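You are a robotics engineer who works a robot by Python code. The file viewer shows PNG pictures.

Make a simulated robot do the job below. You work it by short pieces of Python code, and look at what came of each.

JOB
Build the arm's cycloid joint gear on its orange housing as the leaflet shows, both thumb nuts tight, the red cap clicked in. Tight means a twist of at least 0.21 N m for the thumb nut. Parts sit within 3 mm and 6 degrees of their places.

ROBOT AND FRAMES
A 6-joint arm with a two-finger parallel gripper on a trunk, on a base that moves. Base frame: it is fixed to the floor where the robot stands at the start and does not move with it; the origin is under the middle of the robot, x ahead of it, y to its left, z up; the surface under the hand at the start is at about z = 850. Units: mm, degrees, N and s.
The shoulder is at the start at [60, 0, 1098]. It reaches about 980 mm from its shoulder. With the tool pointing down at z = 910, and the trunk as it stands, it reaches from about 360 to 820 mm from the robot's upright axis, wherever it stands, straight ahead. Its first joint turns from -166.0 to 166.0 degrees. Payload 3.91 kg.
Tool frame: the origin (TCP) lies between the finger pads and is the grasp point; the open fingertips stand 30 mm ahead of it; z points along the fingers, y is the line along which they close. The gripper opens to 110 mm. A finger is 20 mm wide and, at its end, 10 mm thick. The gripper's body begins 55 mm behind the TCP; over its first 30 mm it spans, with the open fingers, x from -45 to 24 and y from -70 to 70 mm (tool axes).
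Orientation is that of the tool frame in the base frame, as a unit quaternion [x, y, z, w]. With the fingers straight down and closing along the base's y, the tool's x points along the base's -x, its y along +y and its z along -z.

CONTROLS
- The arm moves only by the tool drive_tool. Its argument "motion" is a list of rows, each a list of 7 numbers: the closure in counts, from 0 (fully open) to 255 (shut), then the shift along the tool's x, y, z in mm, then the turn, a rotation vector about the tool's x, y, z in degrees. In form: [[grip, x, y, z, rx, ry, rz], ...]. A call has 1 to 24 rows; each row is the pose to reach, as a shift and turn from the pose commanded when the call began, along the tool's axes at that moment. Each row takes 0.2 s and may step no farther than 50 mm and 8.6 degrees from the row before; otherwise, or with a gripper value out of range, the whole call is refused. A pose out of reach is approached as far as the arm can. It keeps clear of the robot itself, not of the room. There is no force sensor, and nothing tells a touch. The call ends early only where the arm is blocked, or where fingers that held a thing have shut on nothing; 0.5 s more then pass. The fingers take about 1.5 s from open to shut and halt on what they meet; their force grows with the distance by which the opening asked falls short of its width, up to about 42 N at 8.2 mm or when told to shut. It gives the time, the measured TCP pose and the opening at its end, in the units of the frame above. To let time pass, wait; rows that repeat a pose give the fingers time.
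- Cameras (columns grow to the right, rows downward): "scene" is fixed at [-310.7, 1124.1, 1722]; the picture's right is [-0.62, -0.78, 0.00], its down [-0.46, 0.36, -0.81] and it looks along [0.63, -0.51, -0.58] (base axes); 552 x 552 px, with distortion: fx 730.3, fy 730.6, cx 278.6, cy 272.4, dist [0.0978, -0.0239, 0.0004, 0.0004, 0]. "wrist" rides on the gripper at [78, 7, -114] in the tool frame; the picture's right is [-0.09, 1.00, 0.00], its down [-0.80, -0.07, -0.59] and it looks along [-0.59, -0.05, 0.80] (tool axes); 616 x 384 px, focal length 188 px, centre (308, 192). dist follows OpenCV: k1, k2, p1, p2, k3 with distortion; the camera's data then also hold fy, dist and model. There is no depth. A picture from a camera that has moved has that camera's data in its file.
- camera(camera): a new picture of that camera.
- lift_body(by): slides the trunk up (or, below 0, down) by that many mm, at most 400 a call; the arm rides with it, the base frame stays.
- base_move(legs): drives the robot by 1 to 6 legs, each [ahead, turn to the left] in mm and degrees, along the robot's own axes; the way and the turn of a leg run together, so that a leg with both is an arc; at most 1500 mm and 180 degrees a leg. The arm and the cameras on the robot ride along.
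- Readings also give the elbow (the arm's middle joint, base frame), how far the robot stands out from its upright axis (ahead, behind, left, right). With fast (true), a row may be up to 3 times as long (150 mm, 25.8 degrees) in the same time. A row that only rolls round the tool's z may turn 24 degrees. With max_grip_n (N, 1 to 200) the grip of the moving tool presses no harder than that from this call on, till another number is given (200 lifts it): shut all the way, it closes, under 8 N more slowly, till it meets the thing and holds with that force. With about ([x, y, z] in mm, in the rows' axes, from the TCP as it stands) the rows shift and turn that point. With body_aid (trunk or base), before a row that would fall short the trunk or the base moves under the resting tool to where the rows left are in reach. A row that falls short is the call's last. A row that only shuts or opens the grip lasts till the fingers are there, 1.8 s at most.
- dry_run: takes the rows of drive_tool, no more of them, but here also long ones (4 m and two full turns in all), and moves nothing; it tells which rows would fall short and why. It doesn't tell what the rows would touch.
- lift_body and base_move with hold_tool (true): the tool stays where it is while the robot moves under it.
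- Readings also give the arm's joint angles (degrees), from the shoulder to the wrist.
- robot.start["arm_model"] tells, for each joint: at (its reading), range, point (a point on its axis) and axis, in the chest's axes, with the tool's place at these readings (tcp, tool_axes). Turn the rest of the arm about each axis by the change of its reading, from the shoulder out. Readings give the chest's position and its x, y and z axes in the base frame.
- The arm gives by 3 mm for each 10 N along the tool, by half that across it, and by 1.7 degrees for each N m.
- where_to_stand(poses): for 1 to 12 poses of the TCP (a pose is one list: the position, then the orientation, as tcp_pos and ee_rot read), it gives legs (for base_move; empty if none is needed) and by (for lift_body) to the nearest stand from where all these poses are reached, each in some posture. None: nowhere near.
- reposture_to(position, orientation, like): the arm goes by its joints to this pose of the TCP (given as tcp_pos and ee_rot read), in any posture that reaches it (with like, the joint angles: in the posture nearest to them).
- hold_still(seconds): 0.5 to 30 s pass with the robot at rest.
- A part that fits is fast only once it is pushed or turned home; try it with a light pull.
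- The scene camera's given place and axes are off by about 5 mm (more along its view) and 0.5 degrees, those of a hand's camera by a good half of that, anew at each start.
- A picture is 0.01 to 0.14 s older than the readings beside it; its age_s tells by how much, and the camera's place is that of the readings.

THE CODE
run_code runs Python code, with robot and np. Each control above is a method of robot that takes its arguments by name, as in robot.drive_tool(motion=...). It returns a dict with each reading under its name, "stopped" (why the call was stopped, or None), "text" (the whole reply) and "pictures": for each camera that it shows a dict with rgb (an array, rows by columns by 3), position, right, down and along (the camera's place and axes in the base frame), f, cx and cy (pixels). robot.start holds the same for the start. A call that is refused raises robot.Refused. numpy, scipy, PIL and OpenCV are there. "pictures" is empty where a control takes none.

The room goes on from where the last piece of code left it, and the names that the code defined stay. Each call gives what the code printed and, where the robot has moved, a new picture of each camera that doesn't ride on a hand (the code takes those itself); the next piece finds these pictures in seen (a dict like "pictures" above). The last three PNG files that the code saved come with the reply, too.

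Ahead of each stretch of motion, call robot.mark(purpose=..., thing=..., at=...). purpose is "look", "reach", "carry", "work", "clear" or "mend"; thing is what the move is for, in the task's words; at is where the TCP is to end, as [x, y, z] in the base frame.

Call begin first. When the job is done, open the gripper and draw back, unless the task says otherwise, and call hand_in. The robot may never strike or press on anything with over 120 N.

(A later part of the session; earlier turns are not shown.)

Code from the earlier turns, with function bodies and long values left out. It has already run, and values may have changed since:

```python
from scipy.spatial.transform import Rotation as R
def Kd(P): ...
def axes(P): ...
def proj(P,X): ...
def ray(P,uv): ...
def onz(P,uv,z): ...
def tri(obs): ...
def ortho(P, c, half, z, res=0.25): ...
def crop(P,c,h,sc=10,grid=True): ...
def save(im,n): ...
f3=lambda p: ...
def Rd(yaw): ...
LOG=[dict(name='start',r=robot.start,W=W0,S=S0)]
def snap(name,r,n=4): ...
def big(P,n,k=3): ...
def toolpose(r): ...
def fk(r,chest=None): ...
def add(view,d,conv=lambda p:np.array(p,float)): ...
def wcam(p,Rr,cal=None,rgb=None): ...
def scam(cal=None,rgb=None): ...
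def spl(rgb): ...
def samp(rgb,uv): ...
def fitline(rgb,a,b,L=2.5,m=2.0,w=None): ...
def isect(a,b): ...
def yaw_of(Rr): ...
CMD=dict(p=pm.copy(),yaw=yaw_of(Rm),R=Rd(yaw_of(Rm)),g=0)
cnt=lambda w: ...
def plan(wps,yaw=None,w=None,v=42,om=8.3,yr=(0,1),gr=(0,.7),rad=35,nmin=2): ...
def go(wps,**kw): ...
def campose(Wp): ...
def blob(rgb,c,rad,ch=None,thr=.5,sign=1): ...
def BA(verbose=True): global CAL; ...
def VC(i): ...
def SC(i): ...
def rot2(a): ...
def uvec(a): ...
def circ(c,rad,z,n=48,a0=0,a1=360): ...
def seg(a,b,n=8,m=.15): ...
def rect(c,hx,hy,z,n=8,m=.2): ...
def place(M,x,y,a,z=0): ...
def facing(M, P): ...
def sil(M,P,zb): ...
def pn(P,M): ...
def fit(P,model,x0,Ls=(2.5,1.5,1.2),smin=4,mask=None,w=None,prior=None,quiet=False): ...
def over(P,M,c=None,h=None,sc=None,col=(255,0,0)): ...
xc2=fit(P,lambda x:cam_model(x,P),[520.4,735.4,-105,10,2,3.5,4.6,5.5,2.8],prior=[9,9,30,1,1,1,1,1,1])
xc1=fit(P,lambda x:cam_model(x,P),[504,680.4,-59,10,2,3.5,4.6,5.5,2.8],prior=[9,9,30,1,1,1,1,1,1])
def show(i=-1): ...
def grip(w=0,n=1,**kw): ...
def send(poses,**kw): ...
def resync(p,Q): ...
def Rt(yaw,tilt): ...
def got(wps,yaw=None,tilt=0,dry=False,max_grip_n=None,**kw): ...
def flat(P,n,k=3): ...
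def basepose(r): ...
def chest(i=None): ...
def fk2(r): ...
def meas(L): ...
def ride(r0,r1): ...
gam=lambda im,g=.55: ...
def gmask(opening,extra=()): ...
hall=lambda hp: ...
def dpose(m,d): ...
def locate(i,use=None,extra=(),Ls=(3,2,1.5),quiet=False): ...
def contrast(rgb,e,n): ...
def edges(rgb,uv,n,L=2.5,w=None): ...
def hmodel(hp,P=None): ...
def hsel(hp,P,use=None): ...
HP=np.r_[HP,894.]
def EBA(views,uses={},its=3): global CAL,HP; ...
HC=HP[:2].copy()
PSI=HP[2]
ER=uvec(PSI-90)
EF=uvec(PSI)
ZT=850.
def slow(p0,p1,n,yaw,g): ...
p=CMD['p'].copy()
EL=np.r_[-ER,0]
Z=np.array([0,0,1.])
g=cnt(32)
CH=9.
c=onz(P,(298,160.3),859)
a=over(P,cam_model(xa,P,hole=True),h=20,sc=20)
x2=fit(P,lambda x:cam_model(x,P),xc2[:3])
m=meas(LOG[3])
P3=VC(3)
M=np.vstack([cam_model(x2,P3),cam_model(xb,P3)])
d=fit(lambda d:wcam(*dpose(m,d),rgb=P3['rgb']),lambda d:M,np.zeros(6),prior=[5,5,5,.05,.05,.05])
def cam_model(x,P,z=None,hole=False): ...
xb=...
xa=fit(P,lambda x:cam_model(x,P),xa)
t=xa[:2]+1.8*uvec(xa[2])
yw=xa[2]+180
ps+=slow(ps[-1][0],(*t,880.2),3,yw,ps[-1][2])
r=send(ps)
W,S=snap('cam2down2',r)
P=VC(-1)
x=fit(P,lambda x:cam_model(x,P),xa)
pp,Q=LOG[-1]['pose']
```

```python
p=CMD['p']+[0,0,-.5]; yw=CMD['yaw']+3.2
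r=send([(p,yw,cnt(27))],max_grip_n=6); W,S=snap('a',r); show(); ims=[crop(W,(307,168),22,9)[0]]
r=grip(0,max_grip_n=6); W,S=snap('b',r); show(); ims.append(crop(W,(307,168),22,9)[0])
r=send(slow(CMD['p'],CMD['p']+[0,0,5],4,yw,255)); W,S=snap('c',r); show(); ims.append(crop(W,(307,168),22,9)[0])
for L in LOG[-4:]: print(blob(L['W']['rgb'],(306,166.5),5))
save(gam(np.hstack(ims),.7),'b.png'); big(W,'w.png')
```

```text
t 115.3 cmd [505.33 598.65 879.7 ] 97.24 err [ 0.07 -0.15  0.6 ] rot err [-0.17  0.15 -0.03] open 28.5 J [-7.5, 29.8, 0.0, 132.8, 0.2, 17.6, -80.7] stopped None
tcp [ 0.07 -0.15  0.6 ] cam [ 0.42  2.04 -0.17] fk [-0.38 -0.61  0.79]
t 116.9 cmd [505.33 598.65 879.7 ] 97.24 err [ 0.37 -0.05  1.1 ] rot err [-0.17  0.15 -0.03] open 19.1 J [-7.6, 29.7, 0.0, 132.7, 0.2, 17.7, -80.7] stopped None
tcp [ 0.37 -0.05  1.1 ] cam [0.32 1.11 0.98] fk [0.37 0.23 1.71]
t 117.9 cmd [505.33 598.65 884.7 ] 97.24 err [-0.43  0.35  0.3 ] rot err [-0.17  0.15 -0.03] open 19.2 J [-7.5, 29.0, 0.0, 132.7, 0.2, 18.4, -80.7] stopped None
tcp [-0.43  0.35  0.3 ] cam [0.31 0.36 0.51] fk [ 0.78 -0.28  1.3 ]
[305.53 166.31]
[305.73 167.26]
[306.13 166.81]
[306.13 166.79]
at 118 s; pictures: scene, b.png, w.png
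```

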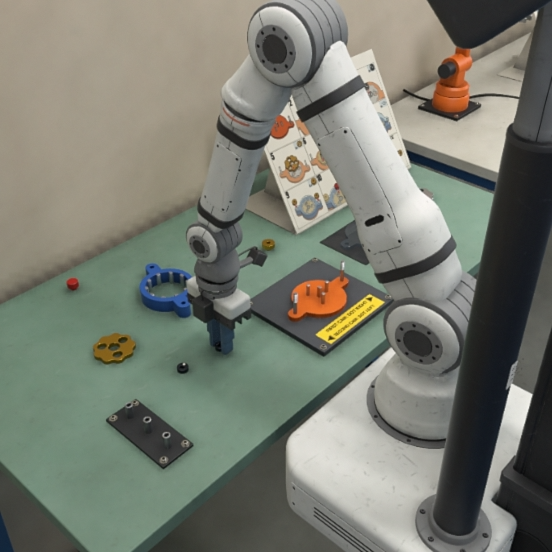

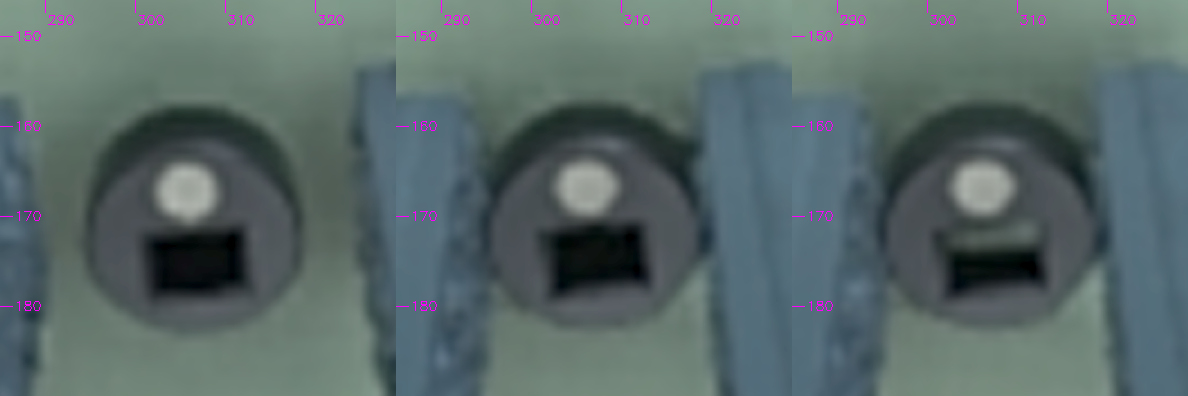

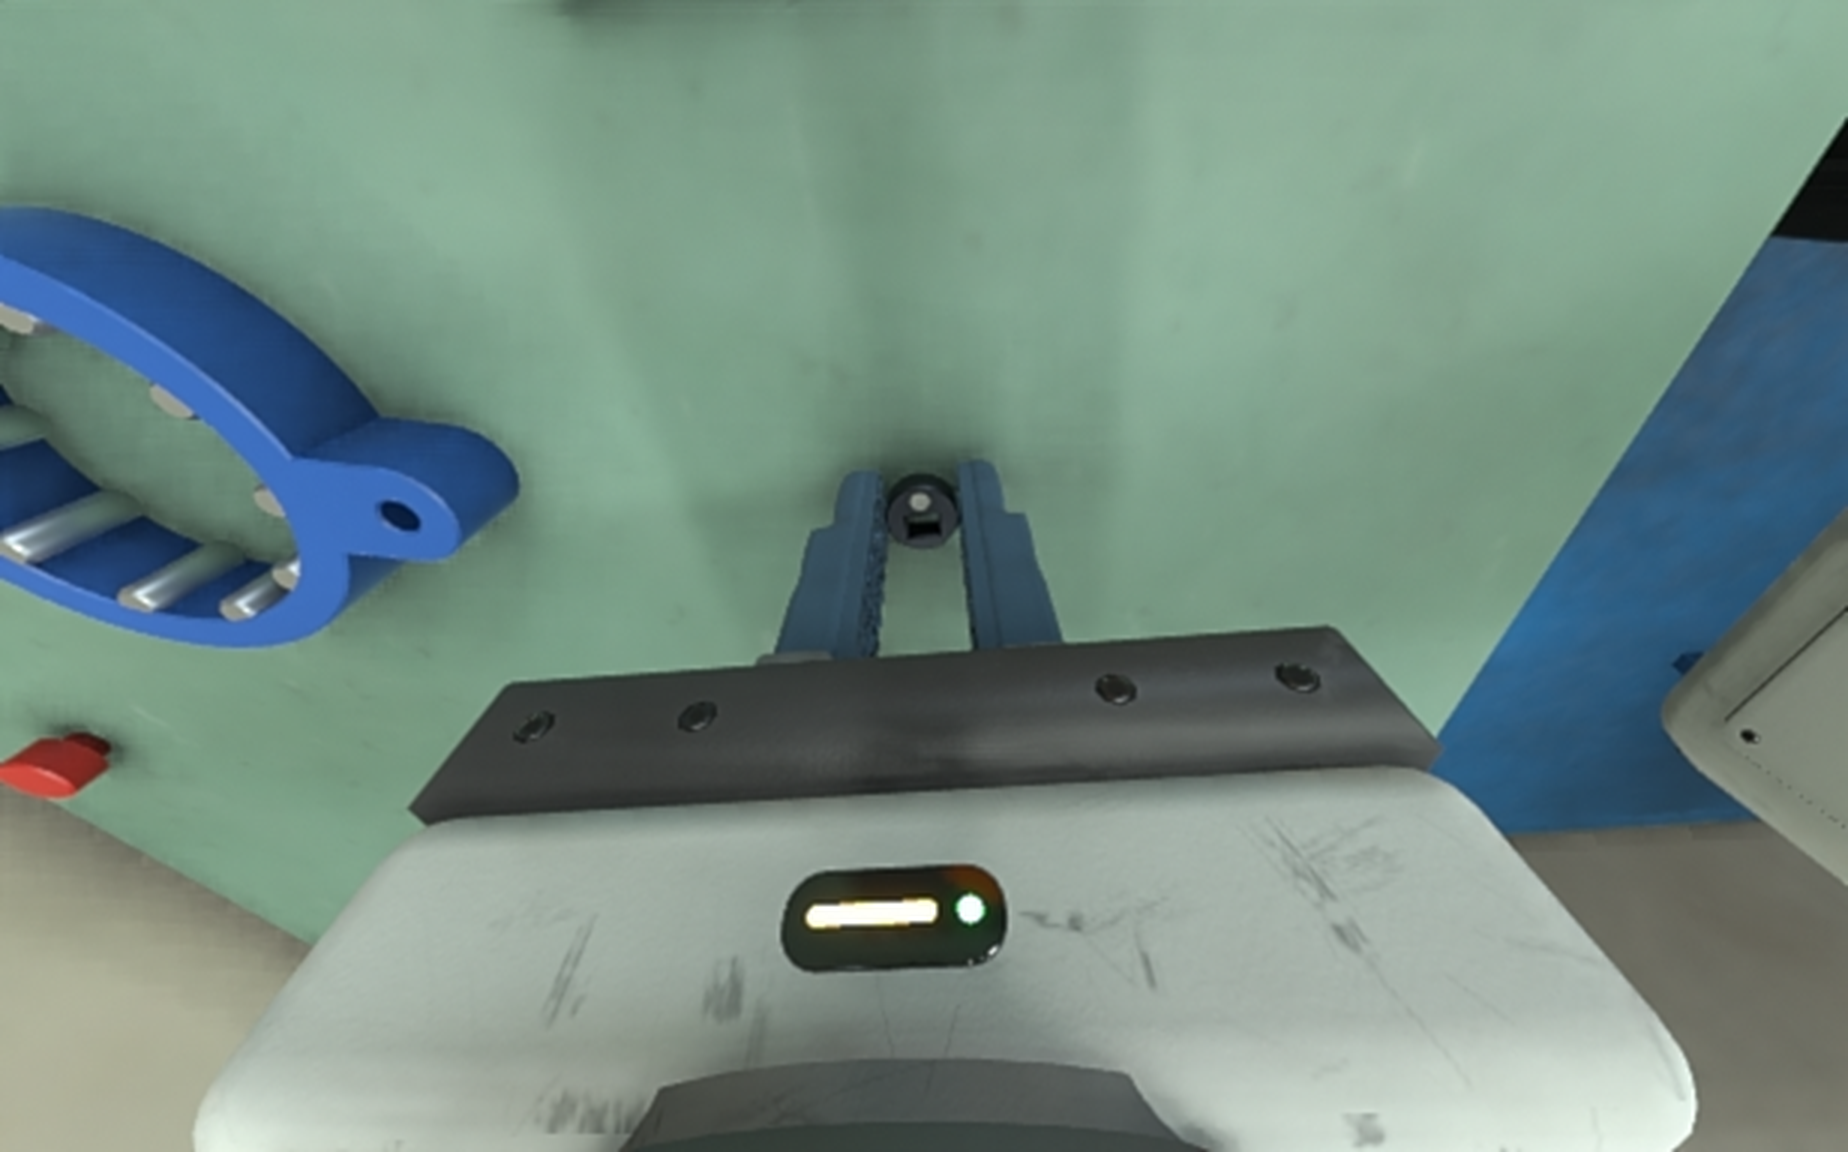

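```python
def TC(i): # camera for an upright tool at the origin, yaw 0
    return wcam(np.zeros(3),Rd(0),rgb=LOG[i]['W']['rgb'])
def cam_model(x,P,z=None,hole=False):
    z=ZT if z is None else z
    M=place(np.vstack([circ((0,0),9.8,z+8.7,64),circ((5.6,0),2.5,z+9.2,32)]+([rect((-2,0),3.4,4.5,z+9)[8:]] if hole else [])),*x[:3])
    M[:64]=sil(M[:64],P,z); return M
def cam_inhand(i,x0,dz):
    P=TC(i); return fit(P,lambda x:cam_model(x,P,-dz,True),x0,mask=lambda uv:np.abs(uv[:,0]-307)<9.5)
DZ=30.9
xh=cam_inhand(-1,[2.3,0,180],DZ)
hole=lambda xh:xh[:2]-2*uvec(xh[2])
yw=PSI-90-xh[2]+360; t=HC-rot2(yw)@hole(xh); print(yw,t,(t-HC)@ER)
robot.mark(purpose='carry',thing='first cam',at=[*t,902])
r=go([(*CMD['p'][:2],938),(*(HC+48*EF-62*ER),940),(*t,940),(*t,929)],yaw=yw,v=20,rad=40)
W,S=snap('camA_over',r); show(); print(blob(W['rgb'],(306,166.5),5))
xh=cam_inhand(-1,xh,DZ)
LOG[-1]['extra']=[proj(TC(-1),cam_model(xh,TC(-1),-DZ)[:,:3])]
pp,Q=locate(-1,extra=LOG[-1]['extra'])
def toworld(pose,xy,z): return pose[0]+(pose[1]*Rd(0).inv()).apply([xy[0],xy[1],z])
hb=toworld((pp,Q),hole(xh),-DZ); print('hole bottom',hb,'off',hb[:2]-HC,'yaw off',yaw_of(Q)+xh[2]-360-(PSI-90))
save(over(VC(-1),hall(HP)[hsel(HP,VC(-1))],c=(305,140),h=(80,75),sc=10,col=(0,0,255)),'a.png')
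```

```text
fit [  2.31   0.1  180.85] n 94 / 120 med 0.187
97.59555857469798 [491.31 378.21] 4.309202257113708
t 121.6 cmd [491.31 378.21 929.  ] 97.6 err [-0.91  1.79  0.6 ] rot err [-0.17  0.15 -0.38] open 19.2 J [26.6, 21.3, 0.0, 135.0, -0.1, 23.9, -114.6] stopped None
tcp [-0.91  1.79  0.6 ] cam [-1.43  3.24 -0.42] fk [-1.69  2.34  0.42]
[306.14 166.95]
fit [  2.24   0.02 180.07] n 93 / 120 med 0.171
fit [-0.06 -0.67  0.27  0.05  0.    0.11] n 204 / 319 med 0.118
pose [489.86 379.91 929.4 ] vs cmd [-1.45  1.7   0.4 ] [ 0.05  0.17 -0.25]
hole bottom [489.21 384.14 898.51] off [-1.4   1.67] yaw off -1.039578014310436
at 122 s; pictures: scene, a.png
```

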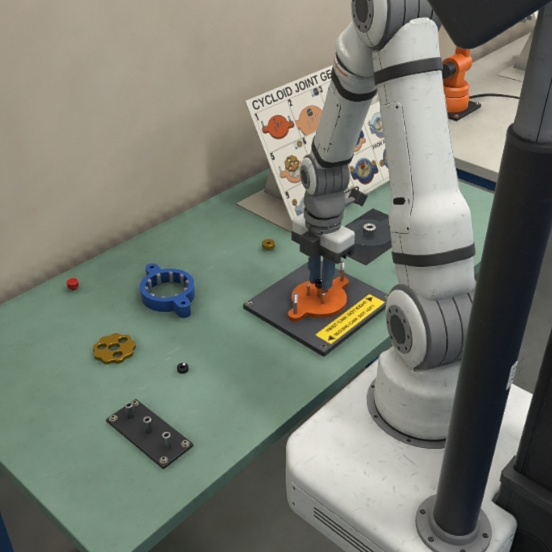

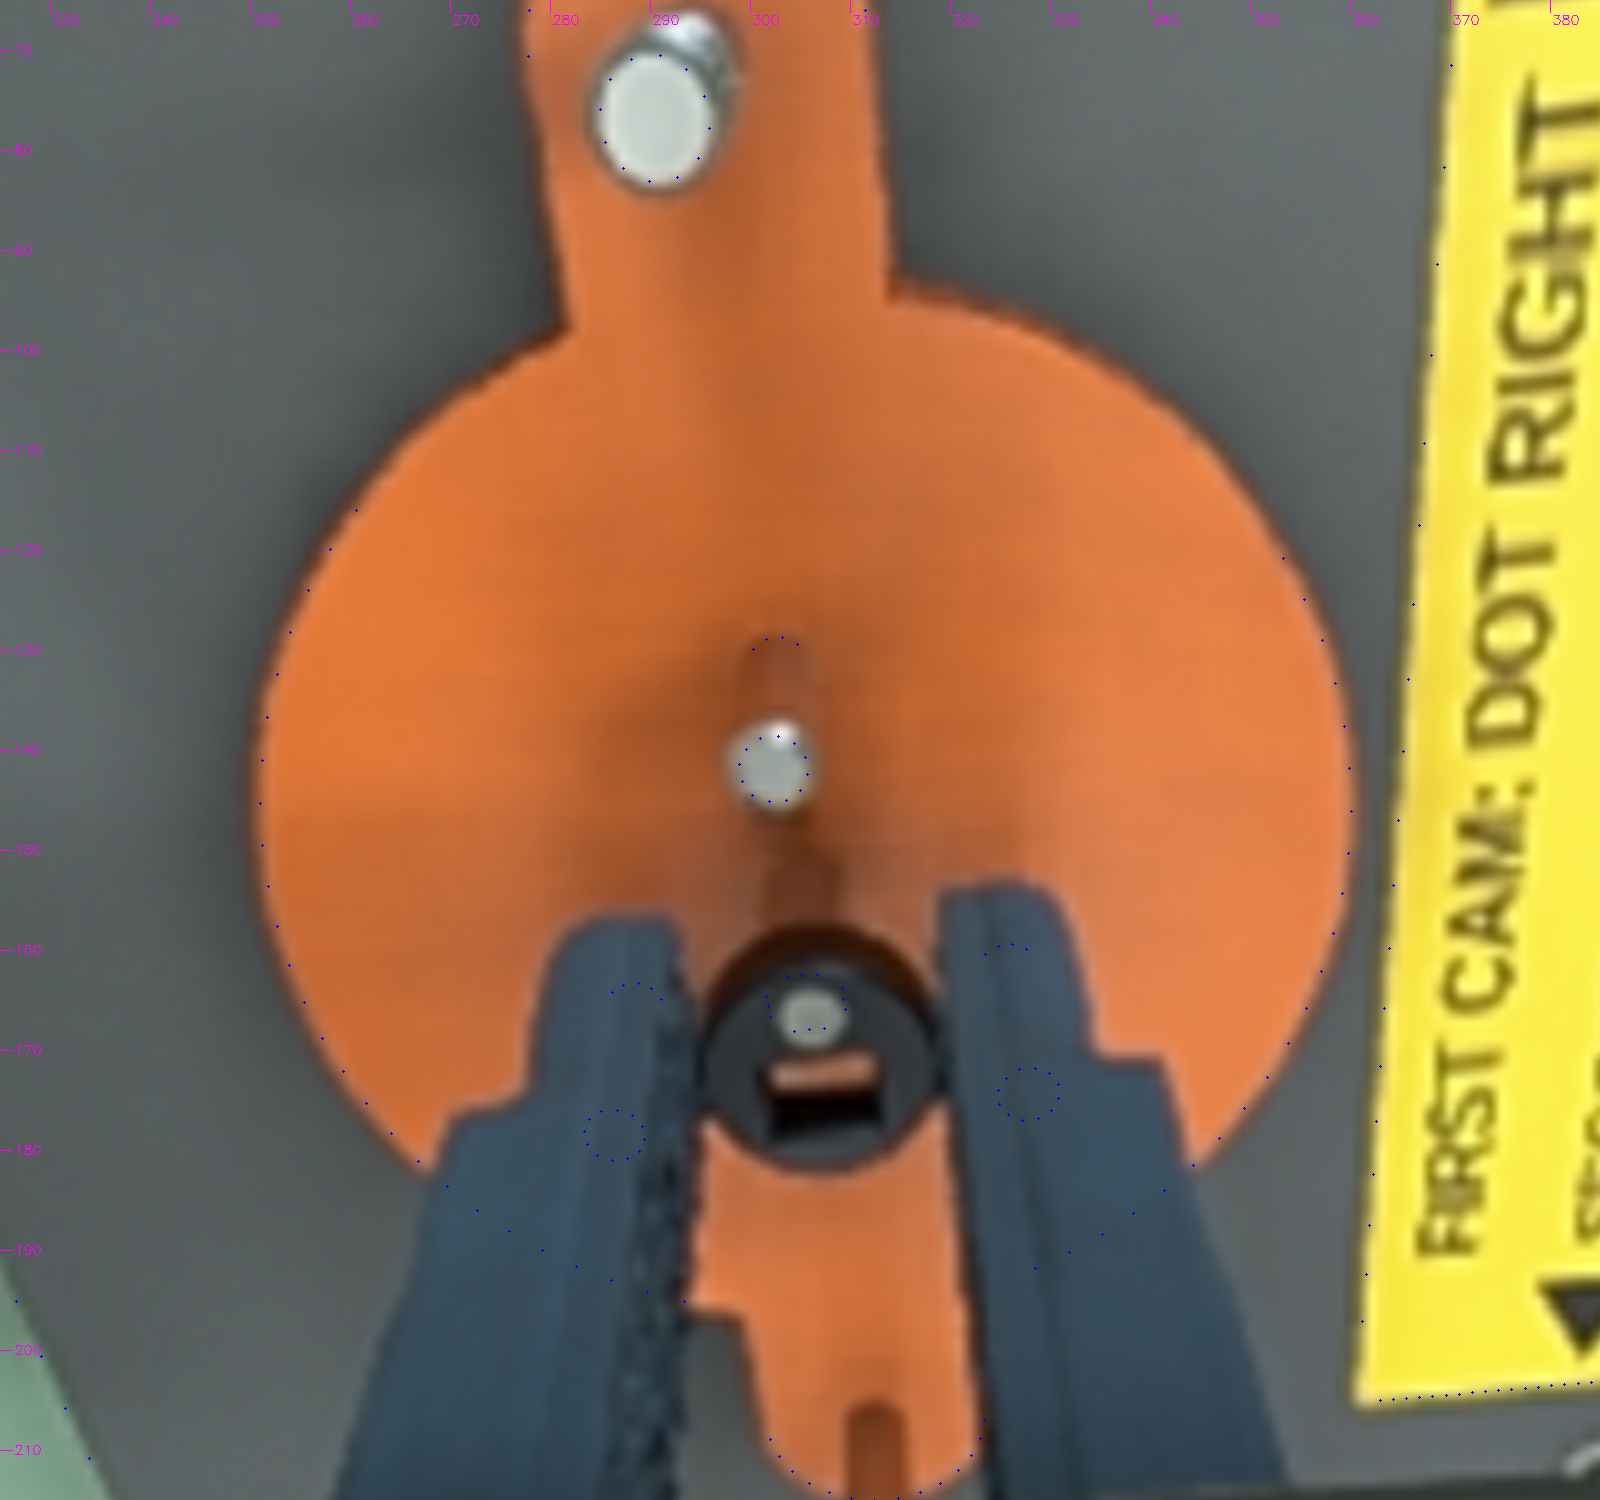

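```python
def nudge(d,dyaw=0,n=3,g=None,**kw):
    p0=CMD['p'].copy(); return send(slow(p0,p0+np.array(d,float),n,CMD['yaw']+dyaw,CMD['g'] if g is None else g),**kw)
def camcheck(name,target_yaw):
    global xh,W,S
    W,S=snap(name,r); xh=cam_inhand(-1,xh,DZ)
    LOG[-1]['extra']=[proj(TC(-1),cam_model(xh,TC(-1),-DZ)[:,:3])]
    pp,Q=locate(-1,extra=LOG[-1]['extra'],use=USE)
    hb=toworld((pp,Q),hole(xh),-DZ); dy=(yaw_of(Q)+xh[2]-target_yaw+180)%360-180; print('hole bottom',hb,'off',hb[:2]-HC,'yaw off',dy)
    return hb,dy
USE=None
r=nudge([.7,-.8,-2.5],.7)
hb,dy=camcheck('camA_2',PSI-90); save(gam(crop(W,(307,160),35,12)[0],.8),'a.png')
```

```text
t 122.4 cmd [492.01 377.41 926.5 ] 98.3 err [-0.31 -0.21  1.9 ] rot err [ 0.07  0.09 -0.11] open 19.2 J [26.9, 21.7, 0.0, 134.7, -0.1, 23.8, -115.9] stopped None
fit [  2.24  -0.03 179.47] n 92 / 120 med 0.169
fit [-0.57 -0.59  0.13  0.01  0.    0.05] n 189 / 320 med 0.116
pose [491.28 377.78 927.9 ] vs cmd [-0.73  0.37  1.4 ] [0.   0.16 0.06]
hole bottom [490.62 381.98 897.  ] off [ 0.02 -0.49] yaw off -0.624004840153475
at 122 s; pictures: scene, a.png
```

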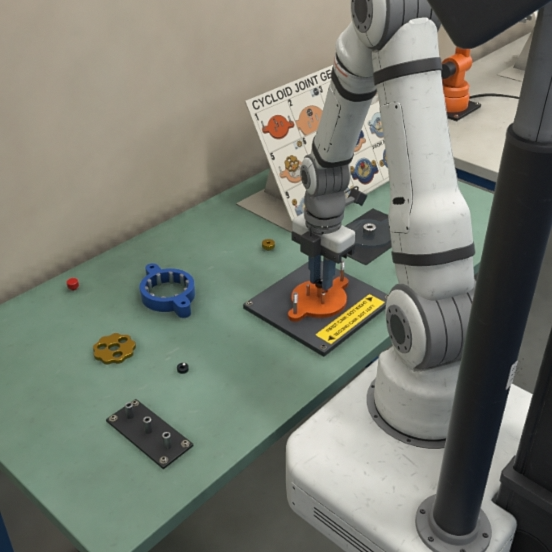

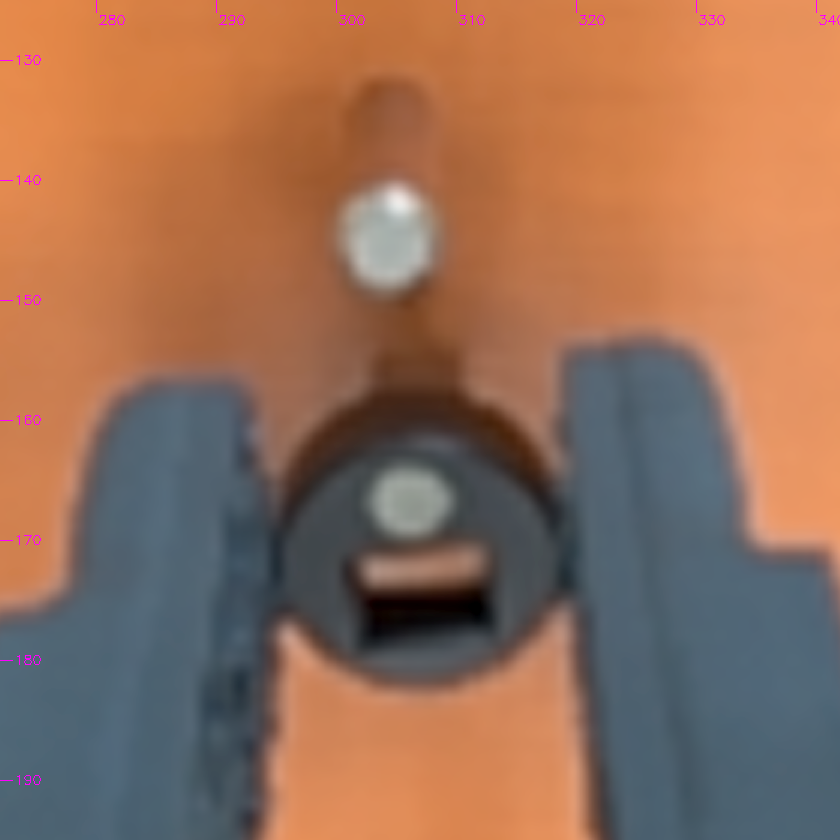

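```python
p0=CMD['p']+[-.2,.6,0]; yw=CMD['yaw']+.3
r=send([(p0-Z*d,yw,255) for d in (1,2.2,3.4,4.6,5.6,6.2)])
hb,dy=camcheck('camA_3',PSI-90); save(gam(crop(W,(307,160),35,12)[0],.8),'b.png')
```

```text
t 123.9 cmd [491.81 378.01 920.3 ] 98.6 err [-0.71  0.09 -0.7 ] rot err [-0.01  0.16 -0.41] open 19.2 J [26.8, 22.7, 0.0, 134.8, -0.1, 22.7, -115.8] stopped None
fit [  2.19  -0.12 178.33] n 93 / 120 med 0.192
fit [ 0.31 -0.84  0.22  0.05  0.01  0.06] n 182 / 321 med 0.136
pose [491.43 378.09 920.53] vs cmd [-0.38  0.07  0.23] [ 0.02  0.21 -0.26]
hole bottom [490.89 382.27 889.63] off [ 0.28 -0.2 ] yaw off -1.7828812385708943
at 124 s; pictures: scene, b.png
```

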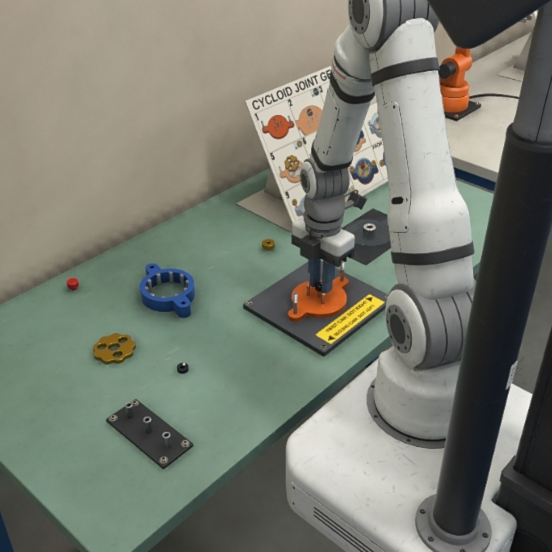

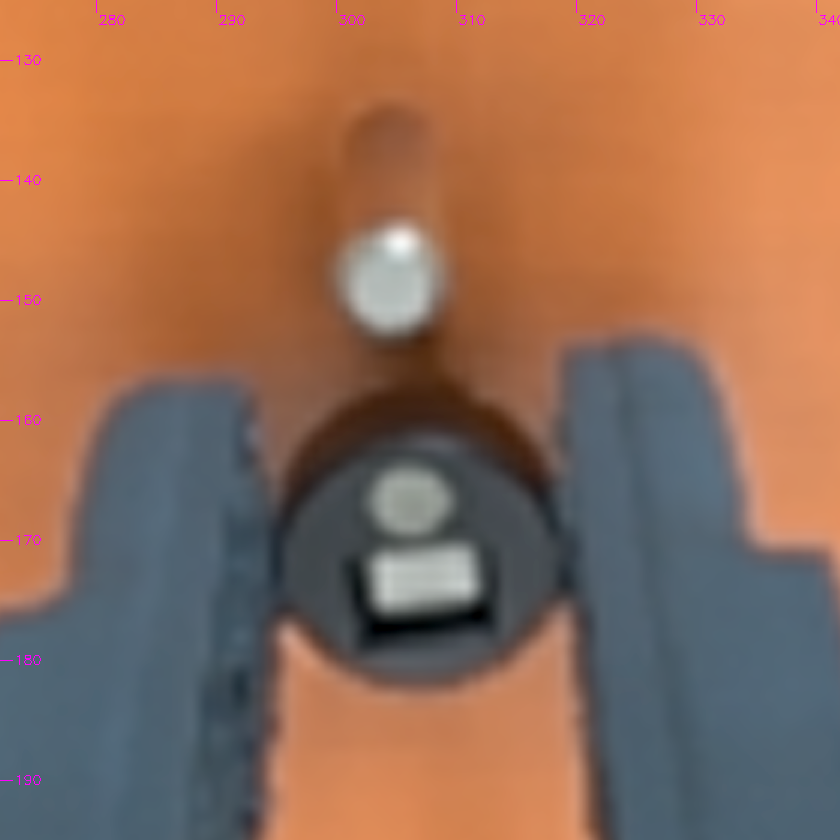

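```python
r=go([(CMD['p'][0]-.15,CMD['p'][1]+.1,902.0)],v=5)
hb,dy=camcheck('camA_4',PSI-90); show(); save(gam(crop(W,(307,160),35,12)[0],.8),'b.png')
def cyc(Rr,rr,e,ph,z,n=180):
    t=(np.arange(n)+.5)/n*2*np.pi; N=10
    c=Rr*np.exp(1j*t)+e*np.exp(1j*N*t); d=1j*Rr*np.exp(1j*t)+1j*N*e*np.exp(1j*N*t); d/=abs(d)
    c=(c+rr*1j*d)*np.exp(1j*np.radians(ph)); d=d*np.exp(1j*np.radians(ph))
    return np.c_[c.real,c.imag,np.full(n,z),d.real,d.imag,np.zeros(n)]
DP=np.array([40,4.5,2,10.4,21.5,8.8,8.])  # Rr, rr, e, centre hole, hole circle, hole radius, height
def disc_model(x,P,ph,z=None,dp=None):
    z=ZT if z is None else z; dp=DP if dp is None else dp; zt=z+dp[6]
    O=place(cyc(dp[0],dp[1],dp[2],ph,zt),*x[:3])
    Hs=place(np.vstack([circ((0,0),dp[3],zt,32)]+[circ(dp[4]*uvec(a),dp[5],zt,28) for a in(0,120,240)]),*x[:3])
    return np.vstack([O,Hs])
P=VC(2); h1=onz(P,[(193,146.5),(228,167.5),(199.3,178)],858); c=h1.mean(0); a=np.degrees(np.arctan2(*(h1[0]-c)[[1,0]])); print(c,a)
x=fit(P,lambda x:disc_model(x,P,x[3],dp=np.r_[40,x[4:9],8]),[c[0],c[1],a,0,4.5,2,10.4,21.5,8.8]); xbr=x[:3]; DP[1:6]=x[4:9]
ims=[over(P,disc_model(xbr,P,0),h=42,sc=10)]
P=VC(0); h1=onz(P,f3([(830,571),(817,603),(858,599)]),858); c=h1.mean(0); a=np.degrees(np.arctan2(*(h1[0]-c)[[1,0]])); print(c,a)
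for ph in (0,20): x=fit(P,lambda x:disc_model(x,P,x[3]),[c[0],c[1],a,ph])
xsi=x[:3]; ims.append(over(P,disc_model(xsi,P,20),h=21,sc=20)); save(np.hstack(ims),'a.png')
```

```text
t 125.5 cmd [491.66 378.11 902.  ] 98.6 err [0.34 0.49 1.7 ] rot err [-0.02  0.32 -0.25] open 19.2 J [26.7, 25.4, 0.0, 134.8, -0.3, 20.1, -115.6] stopped None
fit [  2.18   0.55 185.15] n 83 / 120 med 0.273
fit [-0.2  -0.98  0.11  0.03  0.01 -0.01] n 163 / 322 med 0.126
pose [491.8  378.42 903.6 ] vs cmd [0.14 0.3  1.6 ] [-0.    0.28 -0.26]
hole bottom [490.32 382.44 872.71] off [-0.29 -0.03] yaw off 5.032272729696956
tcp [0.34 0.49 1.7 ] cam [0.94 2.42 0.85] fk [0.   0.9  1.87]
[622.27 746.3  858.  ] -73.03608669371506
fit [622.25 746.38 -72.72  -0.17   5.08   2.    10.5   21.52   8.53] n 296 / 296 med 0.134
[648.81 -64.79 858.  ] -179.5590046300565
fit [ 648.65  -64.86 -179.67   19.4 ] n 293 / 296 med 0.144
fit [ 648.64  -64.86 -179.66   20.17] n 294 / 296 med 0.128
at 126 s; pictures: scene, b.png, a.png
```

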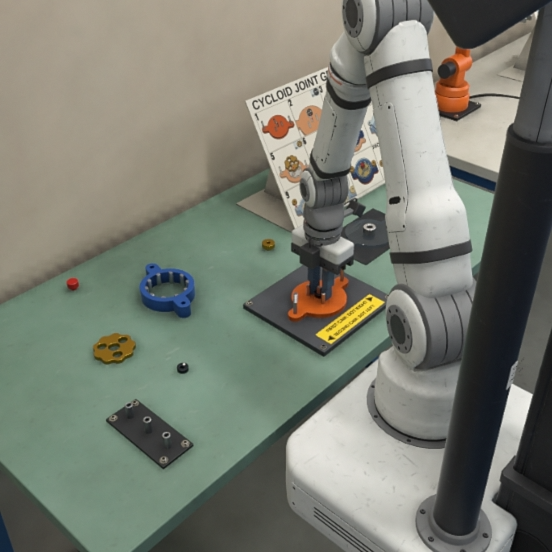

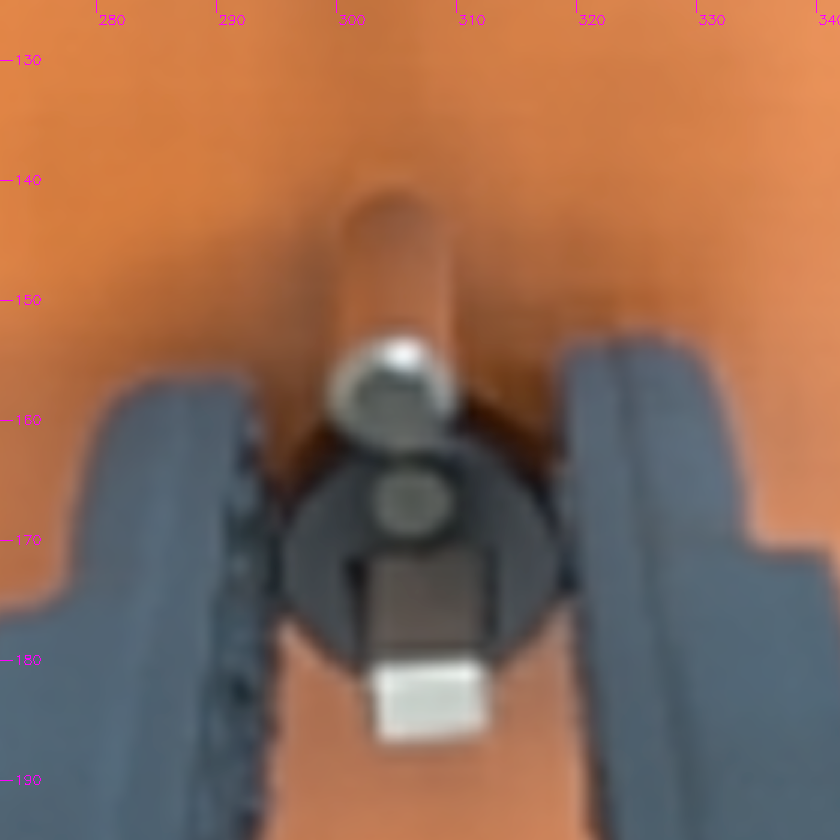

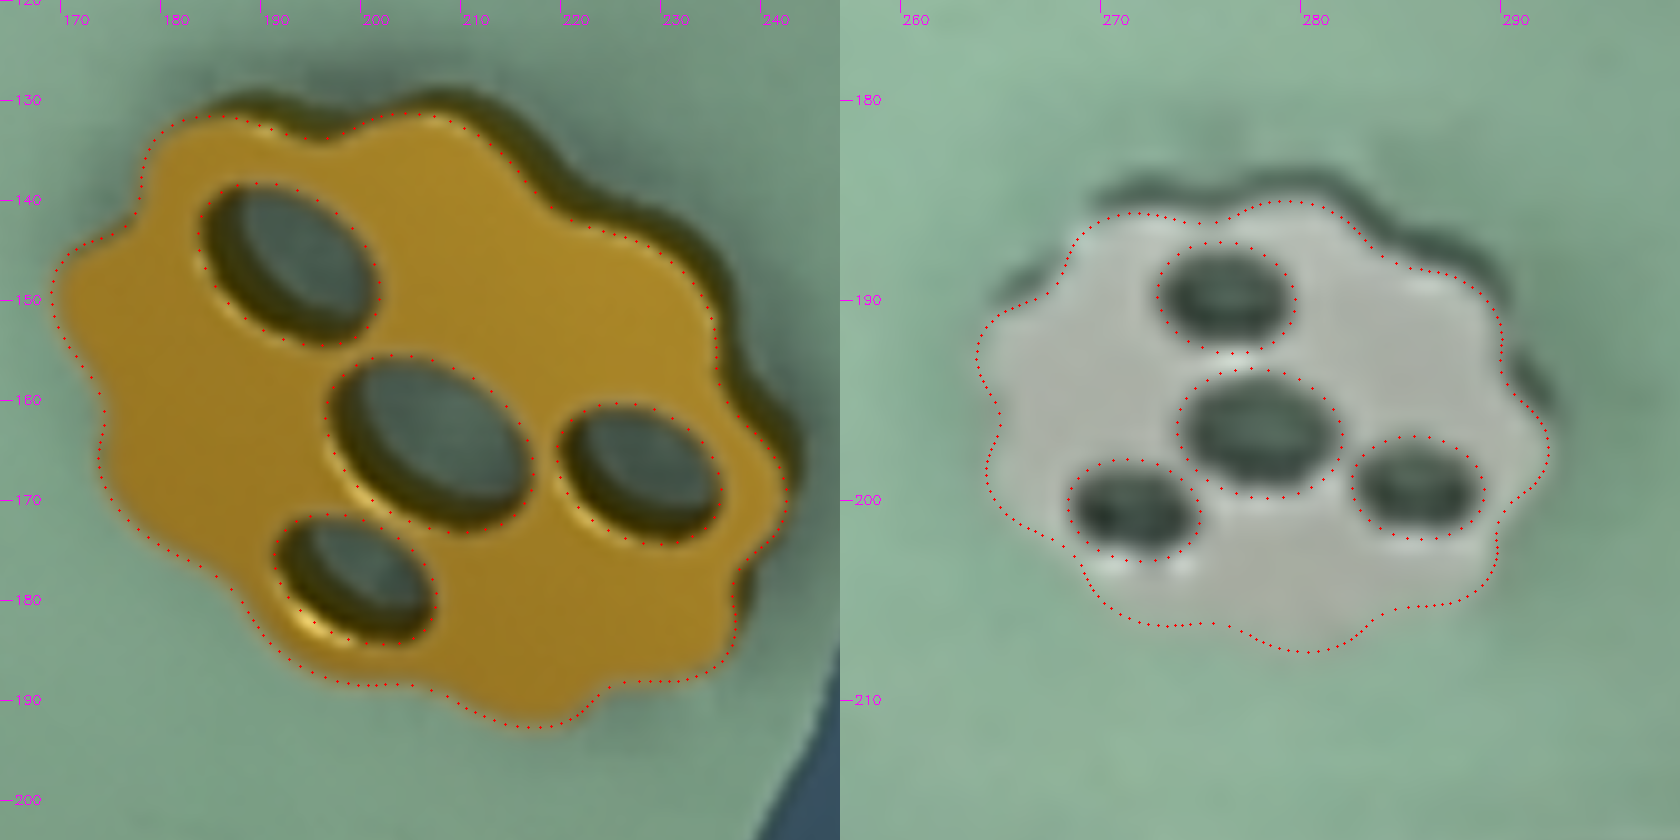

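```python
robot.mark(purpose='clear',thing='first cam',at=[*CMD['p'][:2],935])
r=grip(26)
W,S=snap('camA_rel',r); a=gam(crop(W,(307,165),30,14)[0],.8)
robot.mark(purpose='reach',thing='silver disc',at=[xsi[0],xsi[1],881])
r=go([(*CMD['p'][:2],985),(xsi[0],xsi[1],965),(xsi[0],xsi[1],908)],yaw=-49.7,w=92,yr=(.09,.9),gr=(.12,.7),rad=45)
W,S=snap('silver_hover',r); show(); big(W,'w.png')
P=VC(-1); x=fit(P,lambda x:disc_model(x,P,20),xsi,Ls=(4,2.5,1.5),mask=gmask(r['opening']))
save(np.hstack([a,over(P,disc_model(x,P,20),h=60,sc=7)]),'a.png')
```

```text
t 126.6 cmd [491.66 378.11 902.  ] 98.6 err [1.44 0.29 0.5 ] rot err [ 0.14  0.34 -0.25] open 25.4 J [26.8, 25.5, 0.0, 134.7, -0.1, 20.1, -115.7] stopped None
t 131.7 cmd [648.64 -64.86 908.  ] -49.7 err [-1.84 -0.24 -1.1 ] rot err [ 0.36 -0.04 -0.1 ] open 91.3 J [57.0, 70.0, 0.0, 39.3, 0.2, 70.9, 1.9] stopped None
tcp [-1.84 -0.24 -1.1 ] cam [-0.97  1.06 -1.03] fk [-1.16 -0.86  0.77]
fit [ 648.68  -63.53 -179.78] n 296 / 296 med 0.143
at 132 s; pictures: scene, w.png, a.png
```

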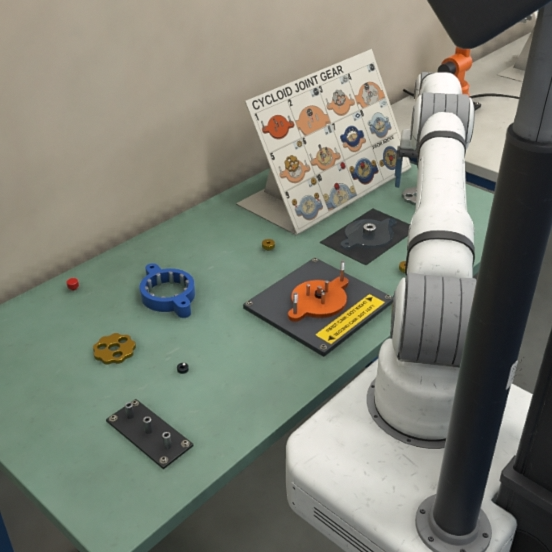

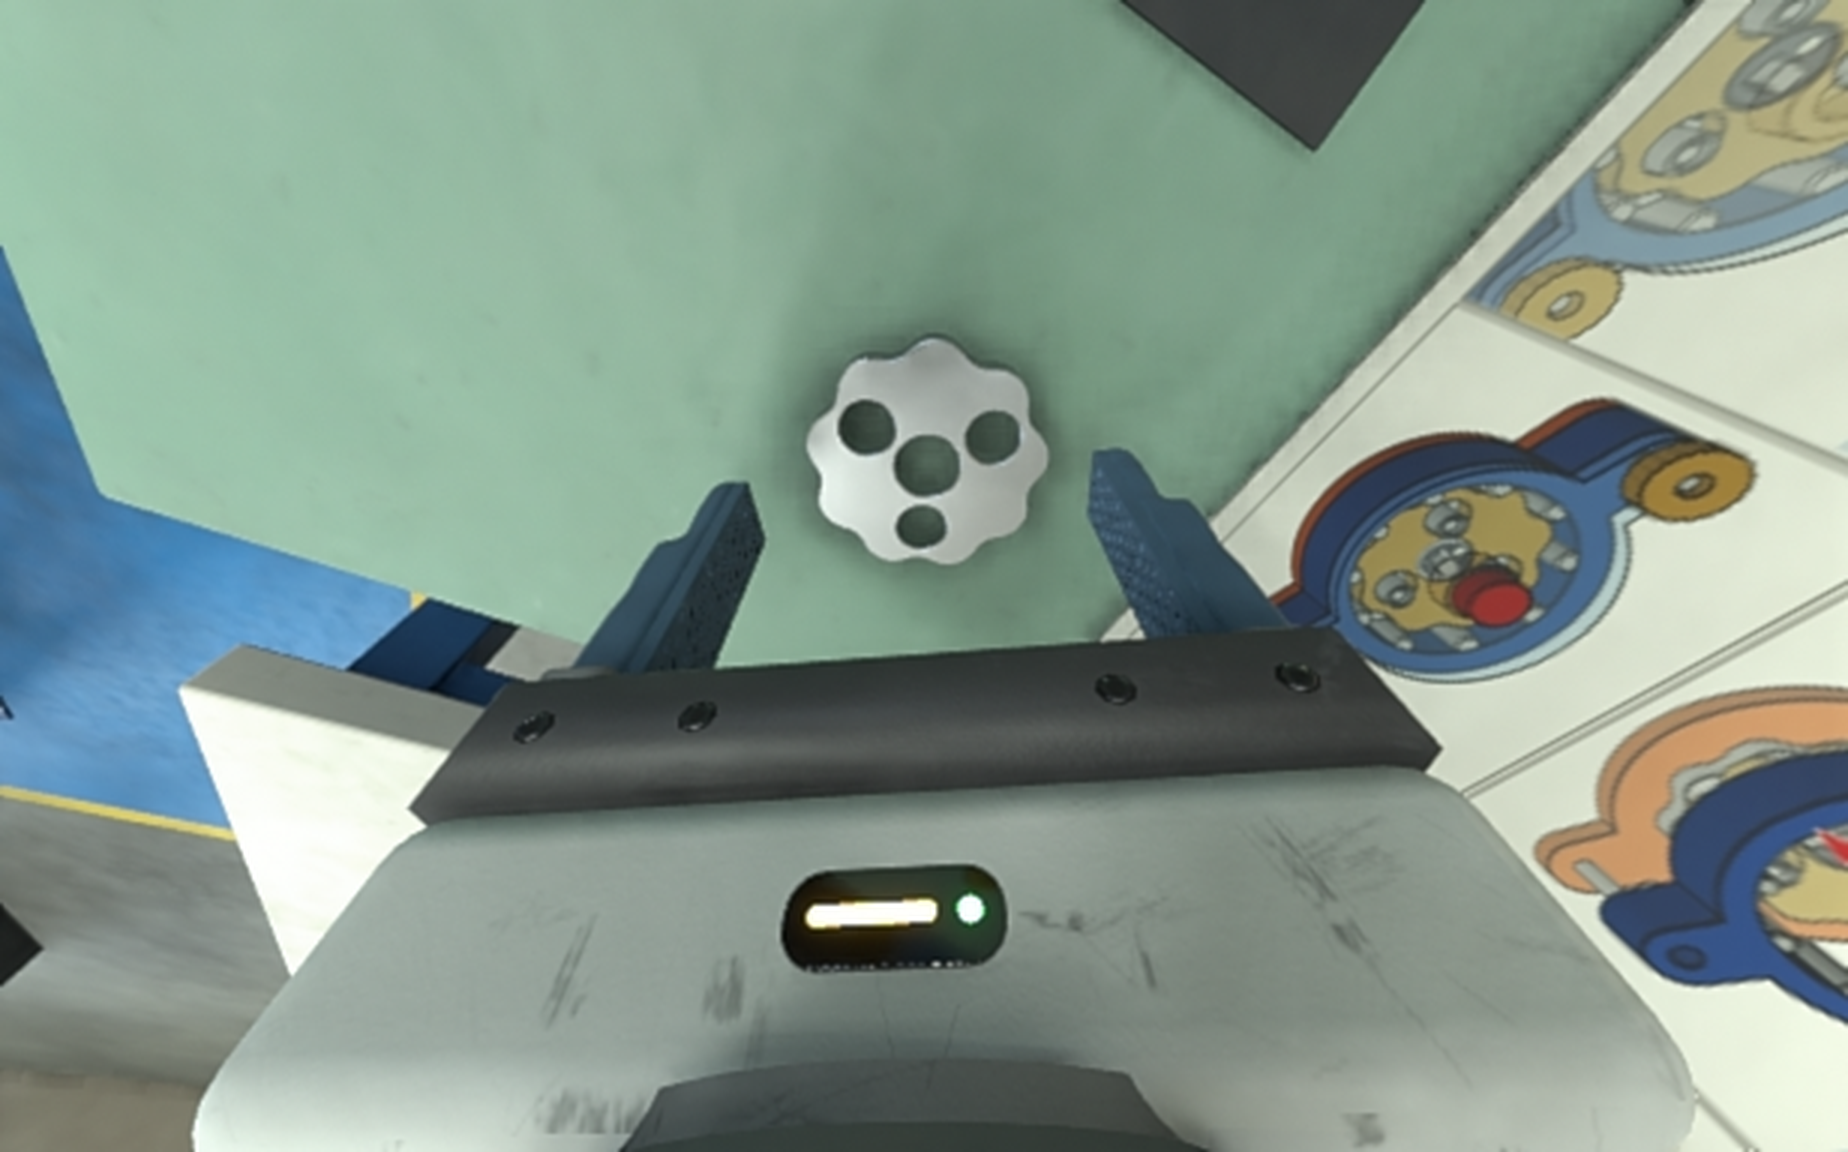

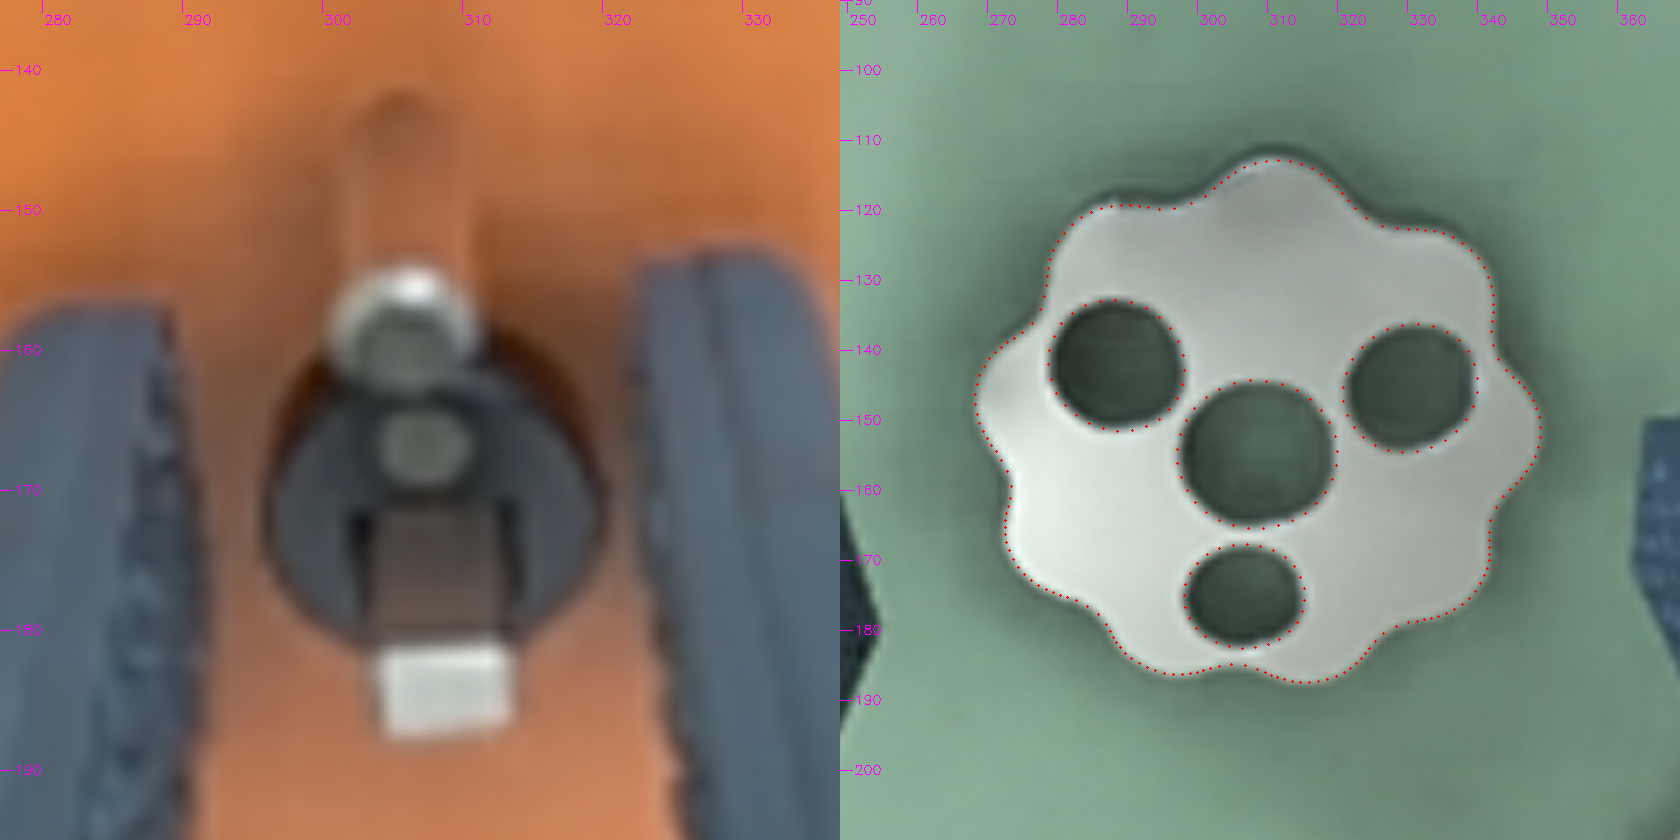

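```python
xsi=x.copy(); err=meas(LOG[-1])[0]-CMD['p']; t=xsi[:2]-.5*err[:2]; yw=xsi[2]+130
ps=plan([(*t,893),(*t,880.3)],yaw=yw,w=82,v=9)
r=send(ps,max_grip_n=10); r=grip(0,max_grip_n=10)
W,S=snap('silver_grip',r); show()
def disc_inhand(i,x0,ph,quiet=False):
    P=TC(i)
    def model(x):
        M=disc_model([0,0,x[2]],P,ph,z=-DP[6]); Q=R.from_rotvec(np.radians([x[4],x[5],0]))
        return np.c_[Q.apply(M[:,:3])+[x[0],x[1],x[3]],Q.apply(M[:,3:])]
    x=fit(P,model,x0,mask=gmask(LOG[i]['r']['opening']),quiet=quiet); return x,model(x)
xd,M=disc_inhand(-1,[0,0,-130,-23,0,0],20); a=over(TC(-1),M,h=55,sc=8)
if 66<r['opening']<76:
    robot.mark(purpose='carry',thing='silver disc',at=[*(HC+2*ER),902])
    r=nudge([0,0,7],n=4); W,S=snap('silver_lift',r); show(); xd,M=disc_inhand(-1,xd,20); a=np.hstack([a,over(TC(-1),M,h=55,sc=8)])
save(a,'b.png')
```

```text
t 133.2 cmd [649.31 -63.5  880.3 ] -49.78 err [ 0.89 -0.4   0.  ] rot err [ 0.16 -0.2   0.14] open 82.5 J [56.8, 71.8, 0.0, 40.0, 0.2, 68.2, 2.1] stopped None
t 134.3 cmd [649.31 -63.5  880.3 ] -49.78 err [ 0.89 -0.2   0.  ] rot err [-0.1   0.05 -0.02] open 72.3 J [56.7, 71.8, 0.0, 40.0, 0.0, 68.2, 2.2] stopped None
tcp [ 0.89 -0.2   0.  ] cam [-0.03  0.77 -0.84] fk [0.35 0.2  0.4 ]
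fit [  -0.24   -0.95 -130.14  -22.67    0.04   -0.55] n 260 / 296 med 0.139
t 135.5 cmd [649.31 -63.5  887.3 ] -49.78 err [-0.31  0.   -0.9 ] rot err [-0.1   0.05 -0.02] open 72.3 J [56.8, 71.3, 0.0, 40.3, 0.0, 68.4, 2.1] stopped None
tcp [-0.31  0.   -0.9 ] cam [-1.76  0.97 -3.17] fk [-0.83 -0.52 -2.07]
fit [  -0.24   -0.97 -130.08  -22.63    0.19   -0.5 ] n 259 / 296 med 0.137
at 135 s; pictures: scene, b.png
```

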